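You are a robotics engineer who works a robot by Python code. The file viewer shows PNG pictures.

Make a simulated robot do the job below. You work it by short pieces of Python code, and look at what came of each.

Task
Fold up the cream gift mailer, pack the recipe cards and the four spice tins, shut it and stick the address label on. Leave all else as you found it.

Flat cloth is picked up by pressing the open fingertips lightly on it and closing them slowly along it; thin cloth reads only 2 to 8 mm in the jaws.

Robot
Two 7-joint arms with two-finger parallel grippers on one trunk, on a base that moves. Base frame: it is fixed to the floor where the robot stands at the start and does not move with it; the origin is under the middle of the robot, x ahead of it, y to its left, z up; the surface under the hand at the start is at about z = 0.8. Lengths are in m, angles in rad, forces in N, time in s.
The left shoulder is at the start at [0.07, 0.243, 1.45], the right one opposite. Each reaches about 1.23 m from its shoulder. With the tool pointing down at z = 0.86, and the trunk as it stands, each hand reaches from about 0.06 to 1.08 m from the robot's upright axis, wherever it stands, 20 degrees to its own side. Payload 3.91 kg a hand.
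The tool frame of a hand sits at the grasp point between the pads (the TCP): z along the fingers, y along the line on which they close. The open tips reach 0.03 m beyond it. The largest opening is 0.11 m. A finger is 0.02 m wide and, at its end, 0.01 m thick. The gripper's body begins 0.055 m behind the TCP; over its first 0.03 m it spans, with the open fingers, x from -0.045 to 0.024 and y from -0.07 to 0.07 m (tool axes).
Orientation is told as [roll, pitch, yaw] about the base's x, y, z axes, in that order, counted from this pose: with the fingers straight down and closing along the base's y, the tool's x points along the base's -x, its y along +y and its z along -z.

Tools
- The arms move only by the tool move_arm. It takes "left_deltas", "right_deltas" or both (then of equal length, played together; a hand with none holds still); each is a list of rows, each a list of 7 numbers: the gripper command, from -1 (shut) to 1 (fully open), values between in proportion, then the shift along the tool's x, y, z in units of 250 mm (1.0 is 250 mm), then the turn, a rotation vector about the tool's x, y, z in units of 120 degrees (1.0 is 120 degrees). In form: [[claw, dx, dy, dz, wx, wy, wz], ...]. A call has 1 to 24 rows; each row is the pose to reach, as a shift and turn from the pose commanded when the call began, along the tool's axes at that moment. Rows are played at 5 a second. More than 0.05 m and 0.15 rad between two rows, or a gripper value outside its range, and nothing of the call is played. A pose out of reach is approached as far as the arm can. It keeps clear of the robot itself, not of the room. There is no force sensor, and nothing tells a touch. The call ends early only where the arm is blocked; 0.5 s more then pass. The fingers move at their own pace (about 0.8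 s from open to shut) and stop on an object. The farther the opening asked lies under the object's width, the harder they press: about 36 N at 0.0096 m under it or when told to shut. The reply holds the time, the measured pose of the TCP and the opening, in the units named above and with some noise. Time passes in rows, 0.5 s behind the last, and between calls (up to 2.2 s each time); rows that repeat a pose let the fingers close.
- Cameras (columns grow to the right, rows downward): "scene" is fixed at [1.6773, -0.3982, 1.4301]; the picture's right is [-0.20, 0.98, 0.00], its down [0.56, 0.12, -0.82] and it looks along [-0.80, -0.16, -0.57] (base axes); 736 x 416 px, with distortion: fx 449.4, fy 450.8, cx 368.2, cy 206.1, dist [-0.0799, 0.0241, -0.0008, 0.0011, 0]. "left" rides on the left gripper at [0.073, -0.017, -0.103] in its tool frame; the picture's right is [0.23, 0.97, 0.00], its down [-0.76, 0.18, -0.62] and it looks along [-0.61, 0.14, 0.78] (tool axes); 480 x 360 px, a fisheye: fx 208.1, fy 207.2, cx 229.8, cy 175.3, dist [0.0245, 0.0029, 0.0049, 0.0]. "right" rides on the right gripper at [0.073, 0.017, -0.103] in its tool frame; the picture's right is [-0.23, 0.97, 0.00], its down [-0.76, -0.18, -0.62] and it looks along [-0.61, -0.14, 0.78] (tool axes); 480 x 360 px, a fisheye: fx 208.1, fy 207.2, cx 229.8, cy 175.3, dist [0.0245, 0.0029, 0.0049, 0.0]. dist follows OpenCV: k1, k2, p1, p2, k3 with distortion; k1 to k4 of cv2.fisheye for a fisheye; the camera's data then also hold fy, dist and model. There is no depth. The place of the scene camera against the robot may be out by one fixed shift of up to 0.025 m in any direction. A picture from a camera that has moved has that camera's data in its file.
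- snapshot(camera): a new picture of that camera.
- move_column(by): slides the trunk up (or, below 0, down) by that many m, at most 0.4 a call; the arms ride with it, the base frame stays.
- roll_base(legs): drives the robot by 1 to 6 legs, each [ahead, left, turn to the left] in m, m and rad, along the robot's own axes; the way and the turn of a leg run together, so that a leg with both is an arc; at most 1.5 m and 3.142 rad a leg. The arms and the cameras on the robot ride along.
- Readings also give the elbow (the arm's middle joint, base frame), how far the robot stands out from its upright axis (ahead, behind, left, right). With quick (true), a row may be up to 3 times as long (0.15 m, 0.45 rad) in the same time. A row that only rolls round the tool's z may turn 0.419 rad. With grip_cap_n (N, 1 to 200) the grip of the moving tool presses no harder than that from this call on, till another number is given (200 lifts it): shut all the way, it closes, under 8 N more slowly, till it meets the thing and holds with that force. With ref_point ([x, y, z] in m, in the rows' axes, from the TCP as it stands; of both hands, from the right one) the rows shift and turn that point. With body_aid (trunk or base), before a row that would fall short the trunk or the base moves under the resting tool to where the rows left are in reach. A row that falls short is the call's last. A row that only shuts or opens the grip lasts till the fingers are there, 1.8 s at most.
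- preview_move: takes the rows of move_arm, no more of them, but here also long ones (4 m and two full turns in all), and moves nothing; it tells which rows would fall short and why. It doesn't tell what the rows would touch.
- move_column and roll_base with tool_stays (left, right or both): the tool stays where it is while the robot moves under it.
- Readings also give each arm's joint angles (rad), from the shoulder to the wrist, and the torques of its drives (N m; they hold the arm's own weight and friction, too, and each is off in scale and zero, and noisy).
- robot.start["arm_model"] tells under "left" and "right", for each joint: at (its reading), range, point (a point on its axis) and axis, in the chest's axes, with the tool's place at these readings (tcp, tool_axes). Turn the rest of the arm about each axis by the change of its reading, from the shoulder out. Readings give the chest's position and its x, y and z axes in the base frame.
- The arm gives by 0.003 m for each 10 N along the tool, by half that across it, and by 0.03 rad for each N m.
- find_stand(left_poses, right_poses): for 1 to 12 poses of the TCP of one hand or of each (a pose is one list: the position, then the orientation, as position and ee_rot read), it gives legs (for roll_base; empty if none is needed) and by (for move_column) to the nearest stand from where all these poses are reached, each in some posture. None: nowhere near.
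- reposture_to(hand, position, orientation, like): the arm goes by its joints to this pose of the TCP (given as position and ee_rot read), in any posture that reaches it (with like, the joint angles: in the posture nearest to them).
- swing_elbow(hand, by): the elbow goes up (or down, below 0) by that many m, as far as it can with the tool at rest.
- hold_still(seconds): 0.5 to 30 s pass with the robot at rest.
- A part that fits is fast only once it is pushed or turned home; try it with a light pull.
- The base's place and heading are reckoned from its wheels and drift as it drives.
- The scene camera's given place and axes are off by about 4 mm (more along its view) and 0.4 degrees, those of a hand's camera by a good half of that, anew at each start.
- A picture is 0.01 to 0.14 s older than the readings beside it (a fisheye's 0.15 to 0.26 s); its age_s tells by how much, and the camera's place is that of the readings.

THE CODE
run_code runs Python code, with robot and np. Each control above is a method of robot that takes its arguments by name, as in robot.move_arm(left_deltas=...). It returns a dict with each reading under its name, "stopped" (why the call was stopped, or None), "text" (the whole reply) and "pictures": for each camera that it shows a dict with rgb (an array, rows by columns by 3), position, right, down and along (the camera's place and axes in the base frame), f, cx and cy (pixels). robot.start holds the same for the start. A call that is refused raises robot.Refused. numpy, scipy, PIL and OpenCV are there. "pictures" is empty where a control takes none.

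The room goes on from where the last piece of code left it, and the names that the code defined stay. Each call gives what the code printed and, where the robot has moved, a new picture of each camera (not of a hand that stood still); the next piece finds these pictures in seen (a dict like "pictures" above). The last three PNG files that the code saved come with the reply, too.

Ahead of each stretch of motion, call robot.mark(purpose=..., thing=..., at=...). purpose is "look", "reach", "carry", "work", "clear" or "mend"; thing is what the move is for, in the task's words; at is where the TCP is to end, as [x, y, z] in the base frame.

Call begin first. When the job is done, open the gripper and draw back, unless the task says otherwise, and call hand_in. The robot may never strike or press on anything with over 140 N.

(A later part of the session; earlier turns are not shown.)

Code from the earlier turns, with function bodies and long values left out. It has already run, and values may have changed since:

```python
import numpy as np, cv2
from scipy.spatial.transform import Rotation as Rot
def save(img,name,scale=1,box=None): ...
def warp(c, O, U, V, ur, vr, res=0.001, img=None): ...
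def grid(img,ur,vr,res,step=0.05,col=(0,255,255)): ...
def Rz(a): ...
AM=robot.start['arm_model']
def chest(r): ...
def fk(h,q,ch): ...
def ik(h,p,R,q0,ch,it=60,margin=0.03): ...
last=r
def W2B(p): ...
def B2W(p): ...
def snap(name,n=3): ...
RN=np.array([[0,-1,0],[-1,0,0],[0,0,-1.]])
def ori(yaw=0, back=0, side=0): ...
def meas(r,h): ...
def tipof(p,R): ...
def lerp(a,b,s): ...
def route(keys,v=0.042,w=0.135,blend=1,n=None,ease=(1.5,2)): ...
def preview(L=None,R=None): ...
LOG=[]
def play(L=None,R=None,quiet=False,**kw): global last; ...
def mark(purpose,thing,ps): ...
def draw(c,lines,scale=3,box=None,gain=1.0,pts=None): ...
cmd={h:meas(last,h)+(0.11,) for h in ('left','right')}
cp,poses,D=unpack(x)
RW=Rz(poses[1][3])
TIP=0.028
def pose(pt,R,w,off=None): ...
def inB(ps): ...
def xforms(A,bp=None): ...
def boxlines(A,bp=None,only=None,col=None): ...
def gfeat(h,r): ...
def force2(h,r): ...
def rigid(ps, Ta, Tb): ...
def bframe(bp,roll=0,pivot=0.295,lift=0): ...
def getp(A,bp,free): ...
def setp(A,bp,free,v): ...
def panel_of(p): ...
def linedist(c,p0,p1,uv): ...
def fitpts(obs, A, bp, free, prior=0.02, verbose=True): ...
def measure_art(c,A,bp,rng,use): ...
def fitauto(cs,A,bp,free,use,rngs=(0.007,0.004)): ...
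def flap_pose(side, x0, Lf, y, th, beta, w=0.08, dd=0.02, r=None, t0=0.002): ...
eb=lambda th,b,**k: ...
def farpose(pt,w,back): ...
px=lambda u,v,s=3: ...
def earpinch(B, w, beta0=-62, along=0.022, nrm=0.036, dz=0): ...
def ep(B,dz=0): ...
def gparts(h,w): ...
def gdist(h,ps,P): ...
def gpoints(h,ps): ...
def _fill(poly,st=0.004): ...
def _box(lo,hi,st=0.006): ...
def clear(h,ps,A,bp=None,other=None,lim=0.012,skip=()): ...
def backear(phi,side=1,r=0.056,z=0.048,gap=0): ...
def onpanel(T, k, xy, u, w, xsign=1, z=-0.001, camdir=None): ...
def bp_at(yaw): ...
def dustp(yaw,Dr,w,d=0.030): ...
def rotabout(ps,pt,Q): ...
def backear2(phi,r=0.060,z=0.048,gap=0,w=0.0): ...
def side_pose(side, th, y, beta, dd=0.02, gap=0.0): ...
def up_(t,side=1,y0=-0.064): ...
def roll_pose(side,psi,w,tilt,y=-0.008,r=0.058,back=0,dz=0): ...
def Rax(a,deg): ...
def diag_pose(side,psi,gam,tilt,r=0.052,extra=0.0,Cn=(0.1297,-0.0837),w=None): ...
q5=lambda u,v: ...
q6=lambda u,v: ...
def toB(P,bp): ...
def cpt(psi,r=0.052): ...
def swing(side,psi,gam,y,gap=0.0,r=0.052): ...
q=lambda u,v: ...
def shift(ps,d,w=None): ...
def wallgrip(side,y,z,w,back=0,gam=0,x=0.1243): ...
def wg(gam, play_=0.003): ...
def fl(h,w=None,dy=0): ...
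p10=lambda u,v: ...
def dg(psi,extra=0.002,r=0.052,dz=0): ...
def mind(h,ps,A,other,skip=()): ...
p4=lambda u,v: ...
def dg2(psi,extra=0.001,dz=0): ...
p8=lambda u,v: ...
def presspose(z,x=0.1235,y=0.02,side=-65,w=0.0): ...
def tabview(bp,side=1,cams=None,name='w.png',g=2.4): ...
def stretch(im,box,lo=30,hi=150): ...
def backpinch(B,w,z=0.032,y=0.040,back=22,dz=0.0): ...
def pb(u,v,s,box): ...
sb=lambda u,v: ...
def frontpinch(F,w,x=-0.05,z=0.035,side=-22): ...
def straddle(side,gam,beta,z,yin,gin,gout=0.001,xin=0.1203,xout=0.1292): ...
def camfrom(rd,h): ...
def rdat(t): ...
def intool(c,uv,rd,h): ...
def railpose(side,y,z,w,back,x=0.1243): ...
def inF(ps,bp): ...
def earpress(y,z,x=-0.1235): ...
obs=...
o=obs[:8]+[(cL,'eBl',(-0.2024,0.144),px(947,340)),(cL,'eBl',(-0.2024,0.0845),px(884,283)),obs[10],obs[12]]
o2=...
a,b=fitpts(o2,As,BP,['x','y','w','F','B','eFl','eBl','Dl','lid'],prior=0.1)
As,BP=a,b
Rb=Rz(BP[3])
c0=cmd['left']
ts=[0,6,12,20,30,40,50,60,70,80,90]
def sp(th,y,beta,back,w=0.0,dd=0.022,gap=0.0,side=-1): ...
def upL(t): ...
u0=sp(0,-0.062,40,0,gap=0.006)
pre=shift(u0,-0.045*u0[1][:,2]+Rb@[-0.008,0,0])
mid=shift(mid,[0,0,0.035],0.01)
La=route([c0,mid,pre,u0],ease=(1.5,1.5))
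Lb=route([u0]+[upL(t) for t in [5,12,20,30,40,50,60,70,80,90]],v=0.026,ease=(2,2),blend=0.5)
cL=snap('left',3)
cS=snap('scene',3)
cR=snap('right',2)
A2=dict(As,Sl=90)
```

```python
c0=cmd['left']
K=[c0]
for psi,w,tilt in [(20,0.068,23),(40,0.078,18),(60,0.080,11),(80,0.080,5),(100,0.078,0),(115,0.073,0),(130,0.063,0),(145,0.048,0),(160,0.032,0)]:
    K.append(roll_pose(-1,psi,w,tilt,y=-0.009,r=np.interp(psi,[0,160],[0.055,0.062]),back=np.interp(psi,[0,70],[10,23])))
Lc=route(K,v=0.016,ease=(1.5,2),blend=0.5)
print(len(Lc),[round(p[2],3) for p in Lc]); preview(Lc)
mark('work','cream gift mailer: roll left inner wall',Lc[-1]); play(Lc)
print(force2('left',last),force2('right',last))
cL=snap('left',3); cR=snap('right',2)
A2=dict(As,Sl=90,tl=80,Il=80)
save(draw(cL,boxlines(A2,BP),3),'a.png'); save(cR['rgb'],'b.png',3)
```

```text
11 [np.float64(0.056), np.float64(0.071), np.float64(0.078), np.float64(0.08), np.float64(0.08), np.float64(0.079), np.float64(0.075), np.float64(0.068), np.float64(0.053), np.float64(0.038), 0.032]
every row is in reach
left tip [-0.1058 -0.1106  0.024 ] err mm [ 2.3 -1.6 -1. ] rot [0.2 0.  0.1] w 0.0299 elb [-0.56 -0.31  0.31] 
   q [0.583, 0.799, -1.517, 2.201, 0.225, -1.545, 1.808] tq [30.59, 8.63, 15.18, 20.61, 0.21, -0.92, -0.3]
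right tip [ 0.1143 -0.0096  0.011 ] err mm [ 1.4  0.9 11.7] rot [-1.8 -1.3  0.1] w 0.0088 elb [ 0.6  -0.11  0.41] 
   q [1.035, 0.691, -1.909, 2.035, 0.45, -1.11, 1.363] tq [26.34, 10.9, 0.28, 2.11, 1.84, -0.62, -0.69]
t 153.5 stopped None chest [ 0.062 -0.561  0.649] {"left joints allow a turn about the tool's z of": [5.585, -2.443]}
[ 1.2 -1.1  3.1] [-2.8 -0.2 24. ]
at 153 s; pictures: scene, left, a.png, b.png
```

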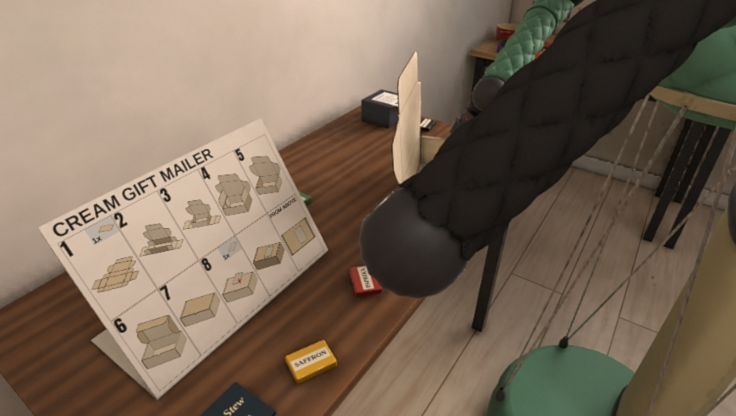

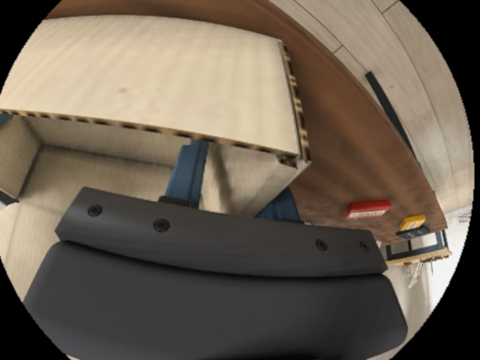

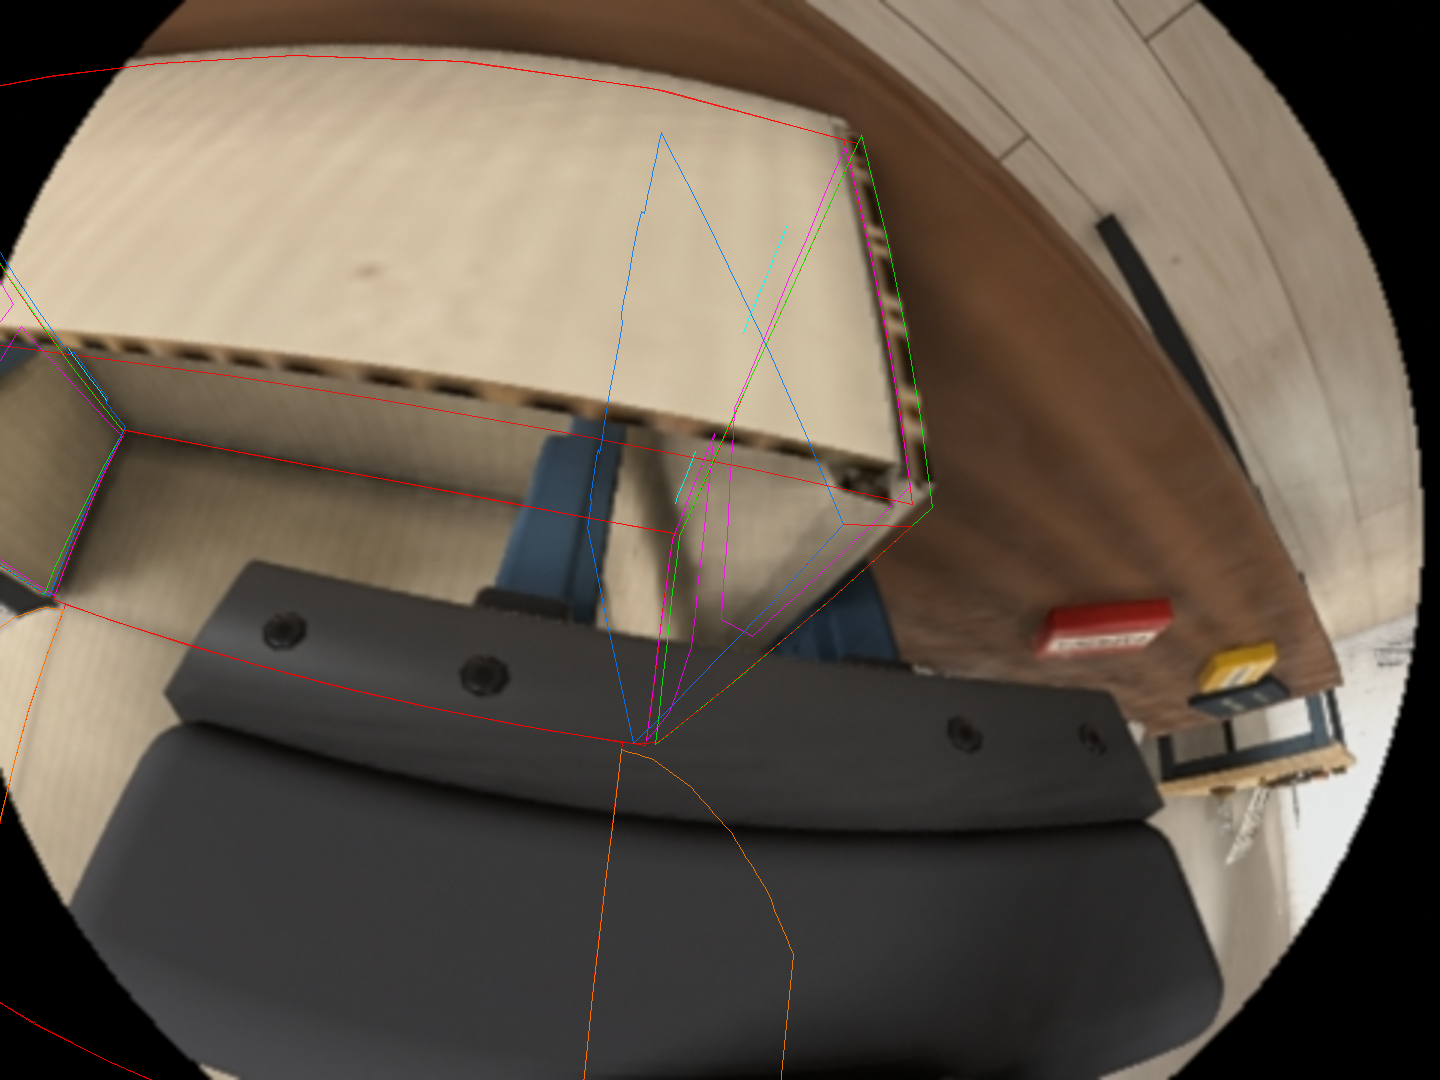

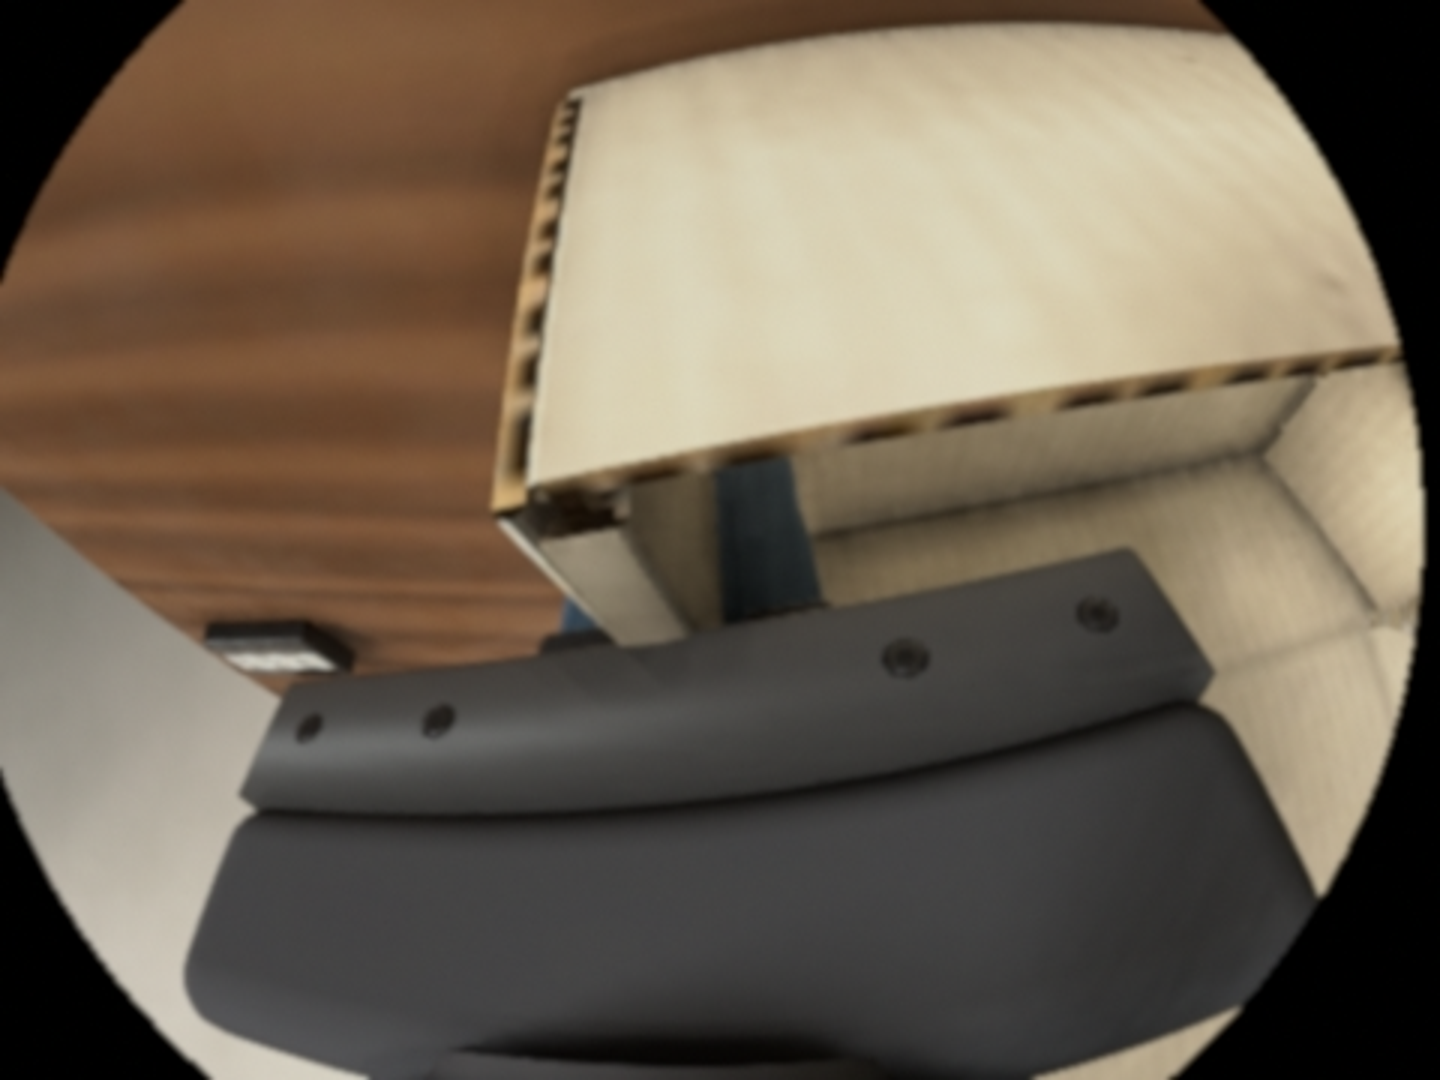

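```python
c0=cmd['left']; p,R=meas(last,'left')
print('tip',toB(tipof(p,R),BP).round(4),'rail',toB(p+R@[0.023,0,-0.0565],BP).round(4))
xl=0.1238
Ld=[railpose(-1,-0.064,0.090,0.024,23,0.1185),railpose(-1,-0.064,0.086,0.017,23,0.122),railpose(-1,-0.063,0.081,0.013,23,xl),railpose(-1,-0.063,0.076,0.009,23,xl),
    railpose(-1,-0.063,0.071,0.004,23,xl),railpose(-1,-0.063,0.067,0.0,23,xl),railpose(-1,-0.063,0.066,0.0,23,xl)]
mark('work','cream gift mailer: press left inner wall home',Ld[-1]); play(Ld)
p,R=meas(last,'left'); print('tip',toB(tipof(p,R),BP).round(4),'rail',toB(p+R@[0.023,0,-0.0565],BP).round(4))
print(force2('left',last),force2('right',last)); print(last['text'][:600])
cL=snap('left',4); cR=snap('right',3)
A2=dict(As,Sl=90,tl=90,Il=90)
save(cL['rgb'],'a.png',3); save(cR['rgb'],'b.png',3)
save(np.hstack([cv2.resize(cL['rgb'][110:230,215:335],None,fx=6,fy=6,interpolation=cv2.INTER_CUBIC),cv2.resize(cR['rgb'][110:230,140:260],None,fx=6,fy=6,interpolation=cv2.INTER_CUBIC)]),'c.png')
```

```text
tip [[-0.1139 -0.0112  0.022 ]] rail [[-0.1138 -0.0656  0.0906]]
left tip [-0.1134 -0.1148  0.0131] err mm [ 2.8 -2.6 15.9] rot [-0.1  0.4  0.5] w 0.0092 elb [-0.56 -0.31  0.32] 
   q [0.579, 0.806, -1.525, 2.185, 0.222, -1.525, 1.812] tq [11.46, 8.78, 0.62, -1.2, 1.95, 0.58, -0.3]
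right tip [ 0.1145 -0.0099  0.011 ] err mm [ 1.5  0.7 11.7] rot [-1.9 -1.4  0.1] w 0.0088 elb [ 0.6  -0.1   0.42] 
   q [1.038, 0.689, -1.909, 2.03, 0.466, -1.107, 1.356] tq [25.22, 10.25, 0.19, 1.22, 1.71, -0.32, -0.55]
t 155.1 stopped None chest [ 0.063 -0.565  0.648] {"left joints allow a turn about the tool's z of": [5.585, -2.443]}
tip [[-0.1225 -0.0122  0.0111]] rail [[-0.1215 -0.0665  0.0799]]
[-2.3 -9.7 58.9] [-1.1 -1.3 27.4]
clock: 155.1
left_position: [0.8031, -0.3803, 0.8416]
left_ee_rot: [0.007, -0.403, -1.682]
left_grip_width: 0.0092
left_joint angles: [0.579, 0.806, -1.525, 2.185, 0.222, -1.525, 1.812]
left_joint torques: [11.46, 8.78, 0.62, -1.2, 1.95, 0.58, -0.3]
left_elbow: [1.2832, -0.4321, 1.1189]
right_position: [0.553, -0.3649, 0.8398]
right_ee_rot: [-0.01, -0.37, -1.667]
right_grip_width: 0.0088
right_joint angles: [1.038, 0.689, -1.909, 2.03, 0.466, -1.107, 1.356]
right_joint torques: [25.22, 10.25, 0.19, 1.22, 1.71, -0.32, -0.55]
right_elbow: [0.1673, -0.0609, 1.2179]
left joints allow a turn about
at 155 s; pictures: scene, left, a.png, b.png, c.png
```

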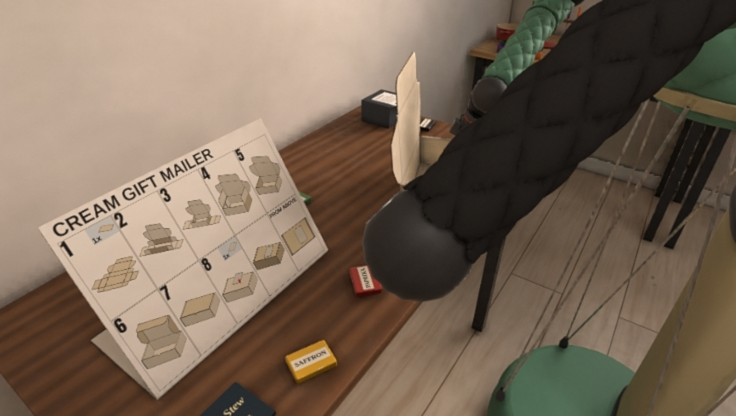

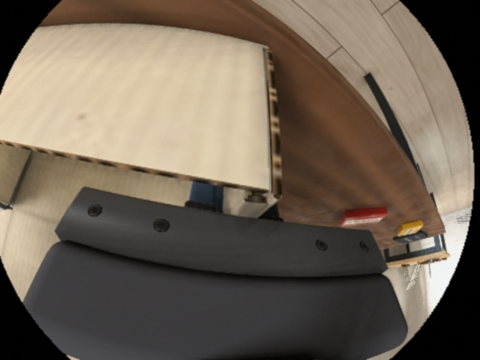

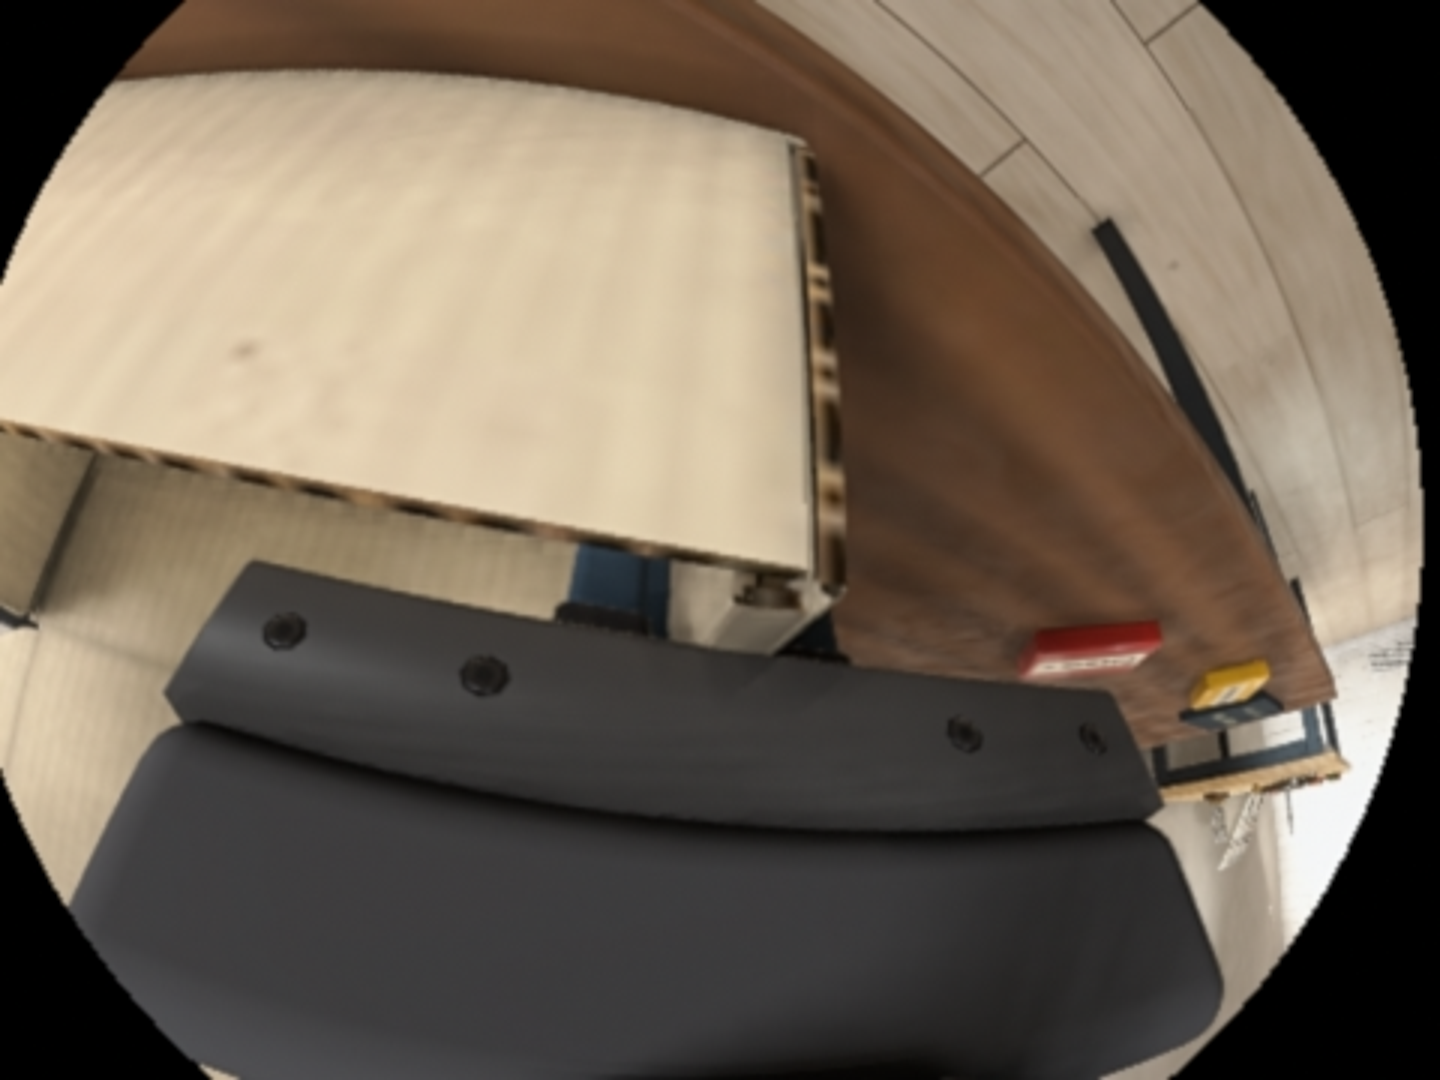

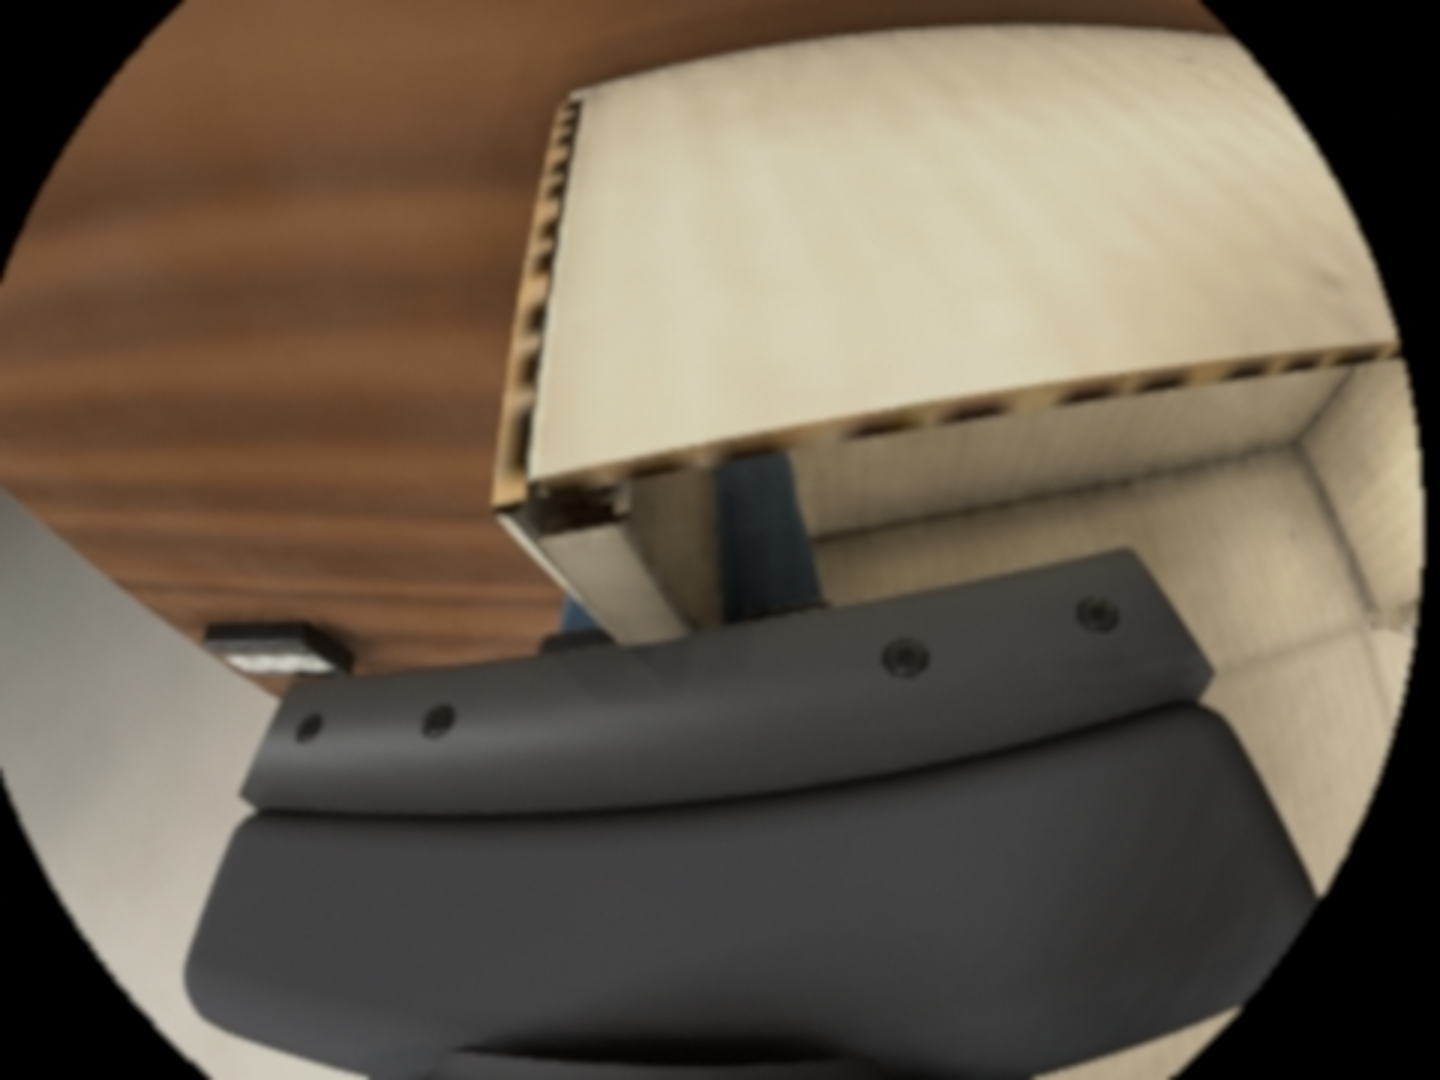

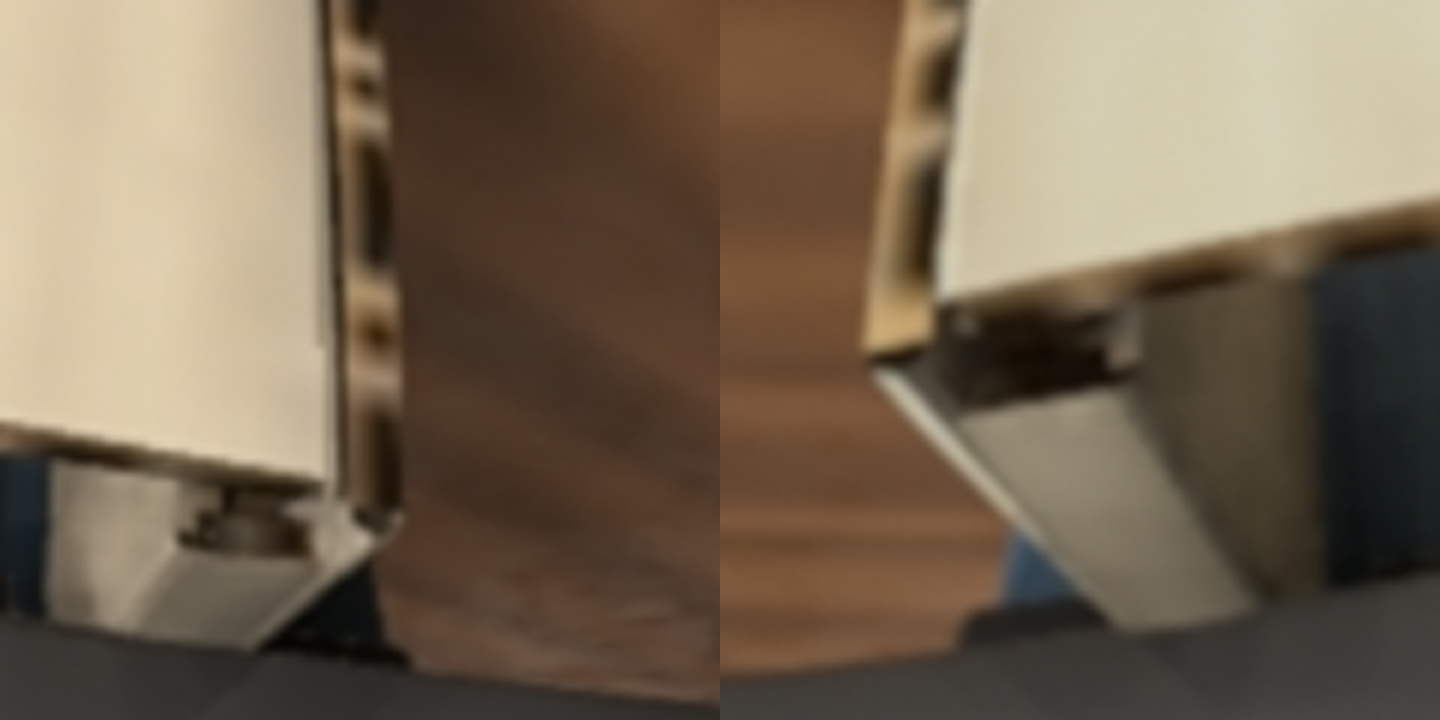

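```python
cS=snap('scene',8)
def topview(c,xr,yr,z,res=0.0004,step=0.02,gain=1.2):
    im=warp(c,[0,0,z],[1,0,0],[0,-1,0],xr,(-yr[1],-yr[0]),res)*gain
    return grid(im,xr,(-yr[1],-yr[0]),res,step)
save(topview(cS,(-0.88,-0.28),(-0.22,0.06),0.015),'a.png')
save(cS['rgb'],'b.png',6,(180,300,400,416))
save(cS['rgb'],'c.png',8,(280,70,450,230))
print({k:AM['left'][k] for k in ('range',)}, AM['right']['range'])
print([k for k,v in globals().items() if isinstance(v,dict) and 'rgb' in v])
```

```text
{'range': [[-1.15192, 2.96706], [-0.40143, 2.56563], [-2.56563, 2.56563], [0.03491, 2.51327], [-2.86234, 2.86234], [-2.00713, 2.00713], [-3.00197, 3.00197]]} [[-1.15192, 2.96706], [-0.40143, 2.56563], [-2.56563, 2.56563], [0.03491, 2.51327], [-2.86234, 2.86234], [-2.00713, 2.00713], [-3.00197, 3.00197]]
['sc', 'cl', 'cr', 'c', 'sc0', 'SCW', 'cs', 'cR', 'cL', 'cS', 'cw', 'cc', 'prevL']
at 155 s; pictures: a.png, b.png, c.png
```

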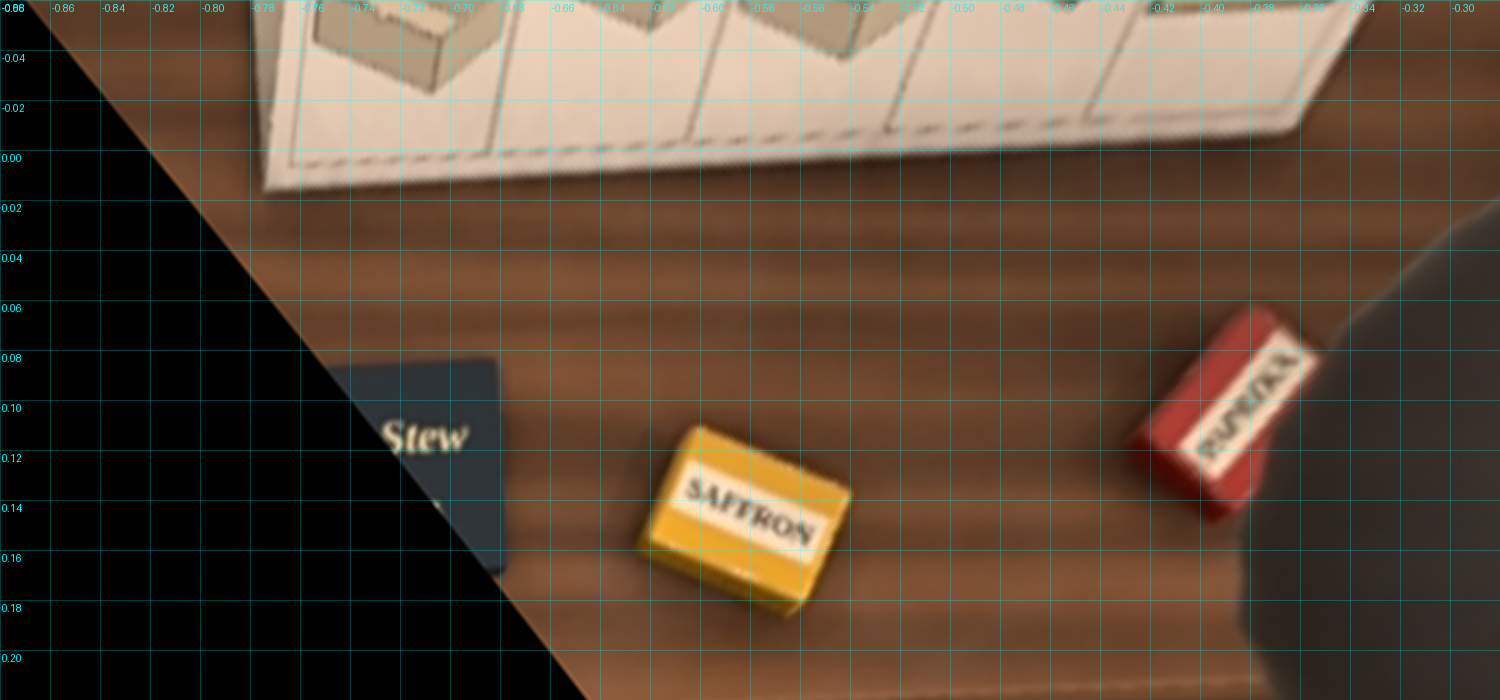

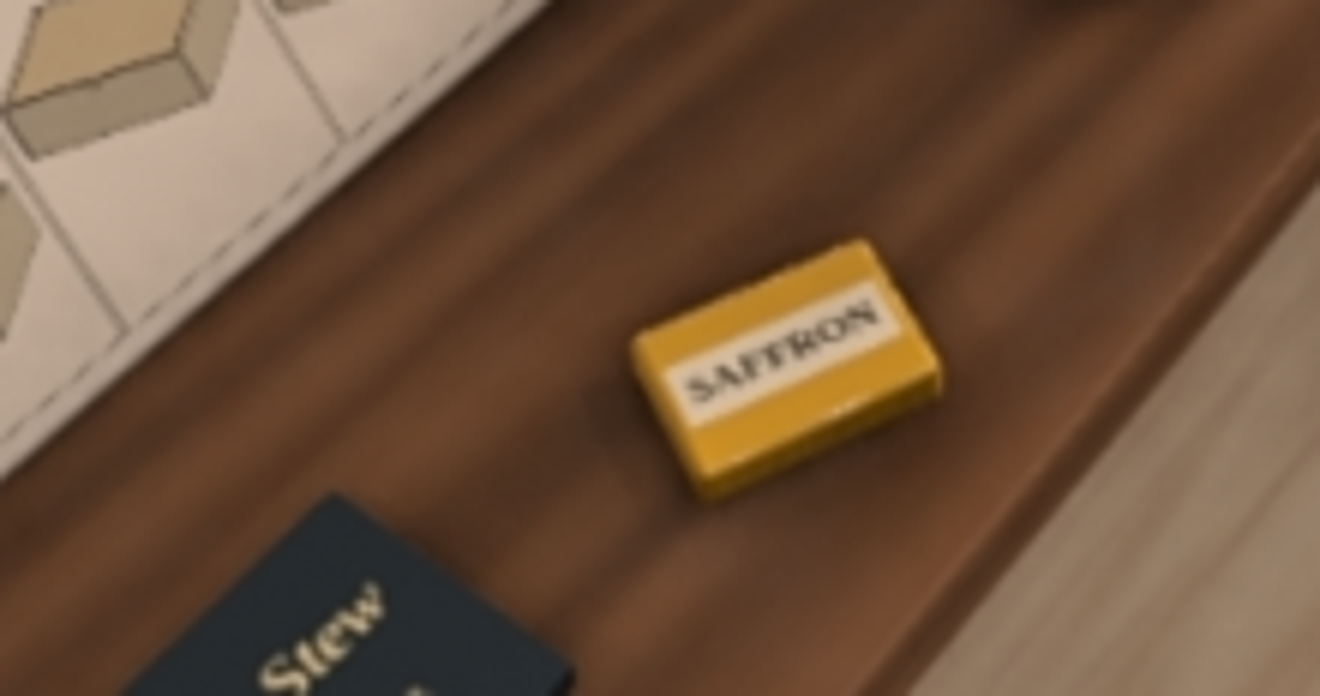

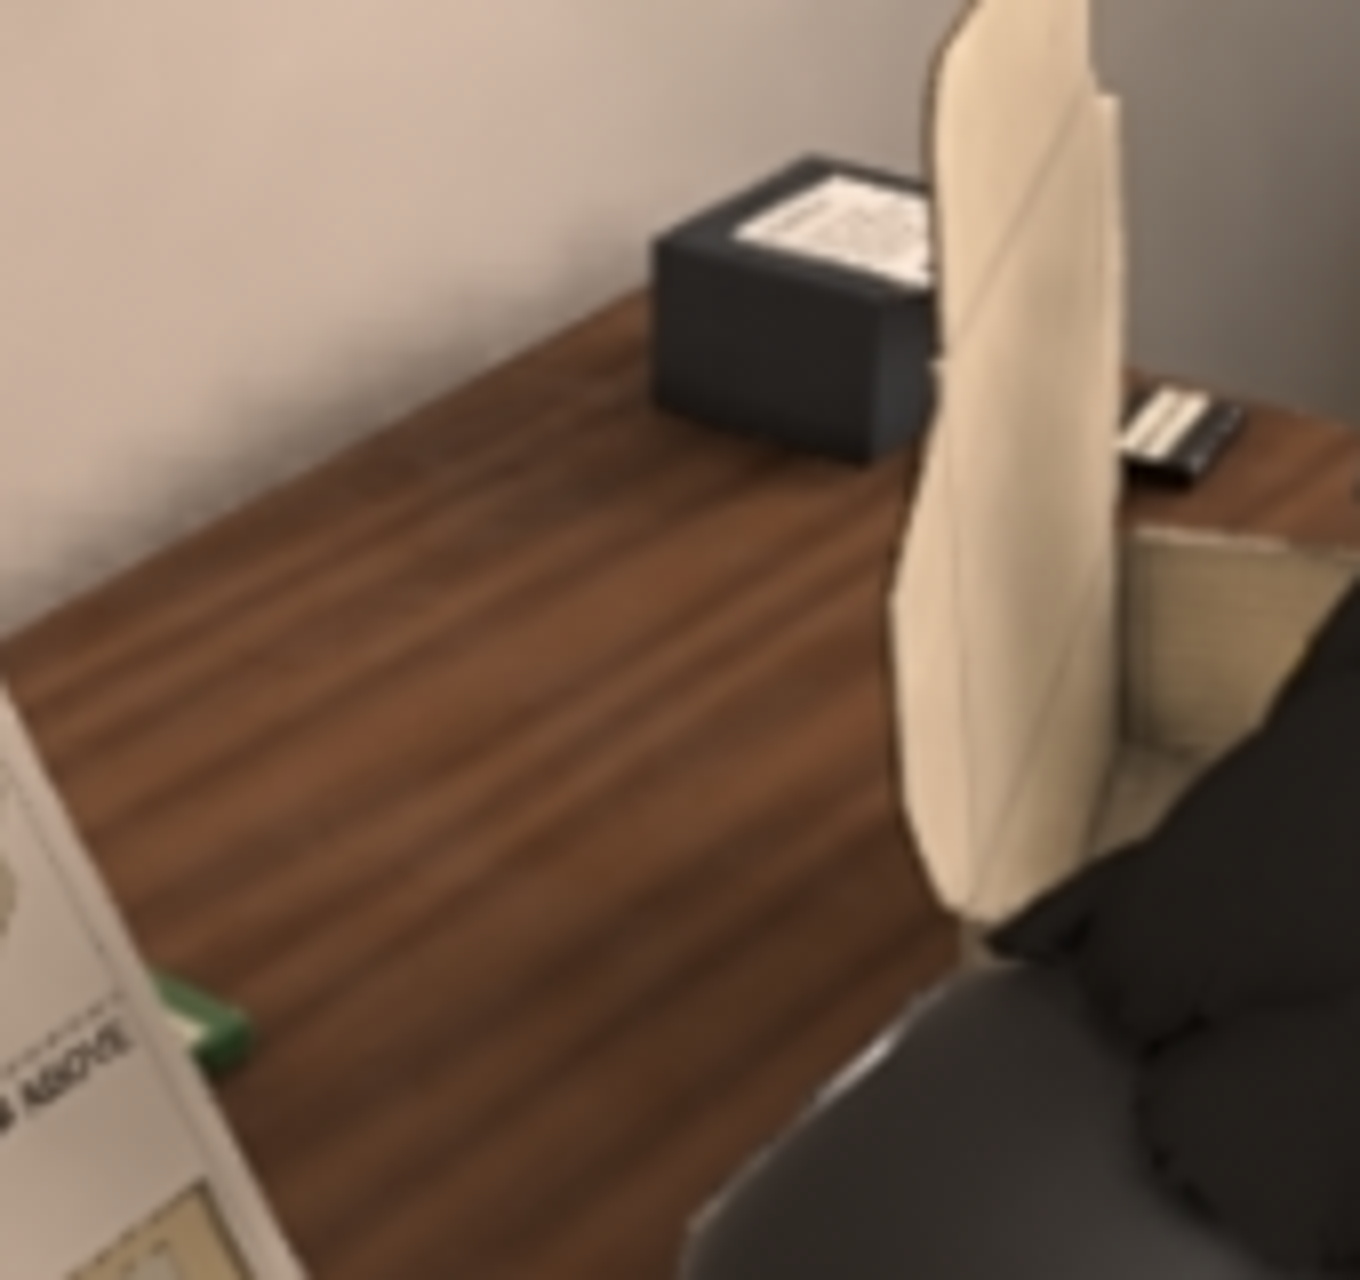

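```python
As=dict(As,Sl=90,tl=90,Il=90,Sr=90,tr=90,Ir=90,eFl=90,eBl=90)
bpT=np.array([0.04,-0.04,0.002,0.0])
def lidA(phi,Dl,Dr,T=0): return dict(As,lid=phi+90-As['B'],Dl=Dl,Dr=Dr,T=T)
def flappose(side,phi,Dang,w,bp,u=0.044,v=0.112,inc=10):
    k='Dl' if side<0 else 'Dr'; a=np.radians(inc)
    return onpanel(xforms(lidA(phi,Dang,Dang),bp),k,(side*(0.117+u),D['bw']+v),(side*np.sin(a),np.cos(a)),w,camdir=(side,0),z=0.0)
def tuckpose(side,phi,th,w,bp,r=0.05,depth=0.02,inc=0,z=0.0012):
    a=np.radians(inc)
    return onpanel(xforms(lidA(phi,90,90,th),bp),'T',(side*(D['tx']-depth),D['ly']+r),(side*np.cos(a),-np.sin(a)),w,camdir=(0,-1),z=z)
ch=chest(last)
def chain(h,poses,q=None,show=True,ch=None):
    ch=ch or chest(last); q=np.array(last[h+'_joint angles']) if q is None else q; prev=cmd[h] if q is None else None; out=[]
    for ps in poses:
        p0,R0_,_,_=fk(h,q,ch); a=(p0,R0_,0); b=(W2B(ps[0]),RW@ps[1],0)
        for s in np.linspace(0,1,9)[1:]:
            m=lerp(a,b,s); q,e=ik(h,m[0],m[1],q,ch)
        P=B2W(fk(h,q,ch)[2]); out.append(q)
        if show: print(h,q.round(2),'e',round(e,4),'elb',P[3].round(2),'wr',P[5].round(2))
    return out
for h,s in (('left',-1),('right',1)):
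    PS=[flappose(s,0,0,0,bpT),flappose(s,5,45,0,bpT),flappose(s,10,95,0,bpT),flappose(s,35,95,0,bpT),flappose(s,58,92,0,bpT),tuckpose(s,58,0,0,bpT),tuckpose(s,58,50,0,bpT),tuckpose(s,60,100,0,bpT),tuckpose(s,65,100,0,bpT)]
    AA=[lidA(0,0,0),lidA(5,45,45),lidA(10,95,95),lidA(35,95,95),lidA(58,92,92),lidA(58,90,90),lidA(58,90,90,50),lidA(60,90,90,100),lidA(65,90,90,100)]
    chain(h,PS)
    for p,a in zip(PS,AA): print(clear(h,p,a,bpT))
```

```text
left [ 1.29  0.86 -1.73  2.03  1.31 -1.17 -0.42] e 0.0 elb [-0.59 -0.17  0.54] wr [-0.16  0.05  0.41]
left [ 1.18  0.89 -1.68  2.2   0.95 -1.23  0.57] e 0.0 elb [-0.6 -0.2  0.5] wr [-0.13 -0.04  0.4 ]
left [ 1.01  0.79 -1.56  2.26  0.67 -1.5   1.55] e 0.0 elb [-0.56 -0.19  0.43] wr [-0.07 -0.09  0.39]
left [ 0.86  0.8  -1.72  2.33 -0.03 -1.51  1.73] e 0.0 elb [-0.56 -0.23  0.38] wr [-0.07 -0.21  0.3 ]
left [ 0.74  0.77 -1.87  2.21 -0.65 -1.54  1.85] e 0.0 elb [-0.55 -0.26  0.34] wr [-0.07 -0.27  0.19]
left [ 1.42  0.87 -2.49  2.05 -2.4  -0.79  2.19] e 0.0 elb [-0.6  -0.18  0.56] wr [-0.27 -0.13  0.19]
left [ 1.2   0.93 -2.27  1.98 -2.59 -0.74  1.44] e 0.0 elb [-0.62 -0.22  0.5 ] wr [-0.27 -0.14  0.15]
left [ 1.02  0.93 -2.04  1.87 -2.79 -0.74  0.71] e 0.0 elb [-0.61 -0.25  0.45] wr [-0.27 -0.11  0.11]
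left [ 0.98  0.92 -2.02  1.84 -2.81 -0.75  0.63] e 0.0 elb [-0.61 -0.25  0.44] wr [-0.27 -0.11  0.1 ]
['Dl/tip+ 1']
['Dl/tip- 1']
['Dl/tip+ 1']
['Dl/tip+ 1']
['Dl/tip+ 1']
['T/tip+ -0']
['T/tip+ -0']
['T/tip+ -0', 'Dl/tip- -0']
['F/tip+ 12', 'T/tip+ -0', 'eFl/fin- 7', 'Sl/fin- 5', 'tl/fin- 5', 'Il/fin- 5', 'Dl/tip- -0']
right [ 1.65  0.81 -2.19  2.07  1.39 -0.88 -0.25] e 0.0 elb [ 0.65 -0.08  0.66] wr [0.24 0.05 0.41]
right [ 1.53  0.85 -2.1   2.23  0.95 -1.03  0.84] e 0.0 elb [ 0.66 -0.1   0.62] wr [ 0.21 -0.04  0.4 ]
right [ 1.32  0.76 -1.93  2.28  0.73 -1.36  1.83] e 0.0 elb [ 0.63 -0.08  0.54] wr [ 0.15 -0.09  0.39]
right [ 1.17  0.71 -2.08  2.34  0.05 -1.59  2.07] e 0.0 elb [ 0.61 -0.09  0.47] wr [ 0.15 -0.21  0.3 ]
right [ 1.05  0.62 -2.25  2.21 -0.47 -1.81  2.15] e 0.0 elb [ 0.57 -0.1   0.4 ] wr [ 0.15 -0.27  0.19]
right [ 1.4   0.89 -2.5   2.09 -2.27 -0.79  2.05] e 0.0 elb [ 0.69 -0.13  0.56] wr [ 0.35 -0.13  0.19]
right [ 1.19  0.94 -2.3   2.02 -2.44 -0.73  1.28] e 0.0 elb [ 0.7  -0.17  0.5 ] wr [ 0.35 -0.14  0.15]
right [ 1.02  0.95 -2.08  1.91 -2.63 -0.72  0.55] e 0.0 elb [ 0.7  -0.19  0.46] wr [ 0.35 -0.11  0.11]
right [ 0.98  0.94 -2.06  1.88 -2.64 -0.73  0.46] e 0.0 elb [ 0.7  -0.2   0.45] wr [ 0.35 -0.11  0.1 ]
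['Dr/tip- 1']
['Dr/tip+ 1']
['Dr/tip- 1']
['Dr/tip- 1']
['Dr/tip+ 1']
['T/tip- -0']
['T/tip- -0']
['T/tip- -0', 'Dr/tip+ -0']
['F/tip- 12', 'T/tip- -0', 'eFr/fin+ 7', 'Sr/fin+ 5', 'tr/fin+ 5', 'Ir/fin+ 5', 'Dr/tip+ -0']
at 155 s; pictures: none, as the robot has not moved
```

```python
b0=np.array([-0.0050,-0.0555,0.002,0.385])
def rel(ps,b): return (Rz(-b[3])@(ps[0]-b[:3]),Rz(-b[3])@ps[1],ps[2])
uL=shift(cmd['left'],[0.0012,-0.0015,0.0160]); uR=shift(cmd['right'],[0.0012,0.0007,0.0120])
rl,rr=rel(uL,b0),rel(uR,b0)
L=[lerp(cmd['left'],uL,0.55)]; R=[lerp(cmd['right'],uR,0.55)]
S=[0,0.06,0.22,0.42,0.62,0.80,0.94,1.0,1.0]; Z=[0.001,0.005,0.007,0.007,0.007,0.006,0.004,0.001,-0.002]
for s,z in zip(S,Z):
    bb=b0+(bpT-b0)*s+[0,0,z,0]; L.append(inF(rl,bb)); R.append(inF(rr,bb))
preview(L,R)
mark('carry','cream gift mailer',L[-1]); play(L,R)
print(force2('left',last),force2('right',last))
BP=bpT.copy()
L=[shift(cmd['left'],[0.004,0,0.004],0.034),shift(cmd['left'],[0.006,0,0.008],0.036)]; R=[shift(cmd['right'],[-0.004,0,0.004],0.034),shift(cmd['right'],[-0.006,0,0.008],0.036)]
mark('clear','cream gift mailer',L[-1]); play(L,R)
cL=snap('left',4); cR=snap('right',4); cS=snap('scene',3)
A2=lidA(0,-8,0)
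save(draw(cL,boxlines(A2,BP),3),'a.png'); save(draw(cR,boxlines(A2,BP),3),'b.png')
```

```text
every row is in reach
left tip [-0.0825 -0.0525  0.0137] err mm [1.1 0.2 2.5] rot [-0.1  0.1  0.3] w 0.0091 elb [-0.55 -0.26  0.34] 
   q [0.709, 0.791, -1.585, 2.119, 0.305, -1.319, 1.464] tq [28.88, 6.89, 13.82, 15.22, 1.71, -0.8, -0.66]
right tip [ 0.1672 -0.0409  0.012 ] err mm [-0.4  1.1  2.5] rot [-1.2 -0.2 -0.1] w 0.009 elb [ 0.64 -0.14  0.4 ] 
   q [0.93, 0.768, -1.841, 2.114, 0.356, -1.295, 1.703] tq [33.24, 12.72, 10.61, 9.64, -1.72, -1.01, 0.04]
t 157.5 stopped None chest [ 0.062 -0.56   0.65 ] {"left joints allow a turn about the tool's z of": [5.236, -2.793], "right joints allow a turn about the tool's z of": [2.793, -5.236]}
[-0.7 -0.7 14.9] [-3.6 -3.  -0.5]
left tip [-0.0785 -0.0538  0.0175] err mm [-0.9 -1.2 -1.7] rot [0.1 0.3 0.3] w 0.0359 elb [-0.55 -0.26  0.34] 
   q [0.709, 0.784, -1.583, 2.126, 0.297, -1.335, 1.468] tq [37.28, 6.42, 17.88, 21.0, 0.11, -0.51, -0.27]
right tip [ 0.1644 -0.0403  0.0188] err mm [2.8 1.1 1.1] rot [ 0.1 -0.5 -0.2] w 0.0358 elb [ 0.63 -0.15  0.39] 
   q [0.929, 0.759, -1.838, 2.126, 0.333, -1.319, 1.712] tq [32.11, 10.1, 10.68, 11.77, -0.27, 0.12, 0.03]
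t 159.1 stopped None chest [ 0.063 -0.561  0.648] {"left joints allow a turn about the tool's z of": [5.236, -2.793], "right joints allow a turn about the tool's z of": [2.793, -5.236]}
at 159 s; pictures: scene, right, left, a.png, b.png
```

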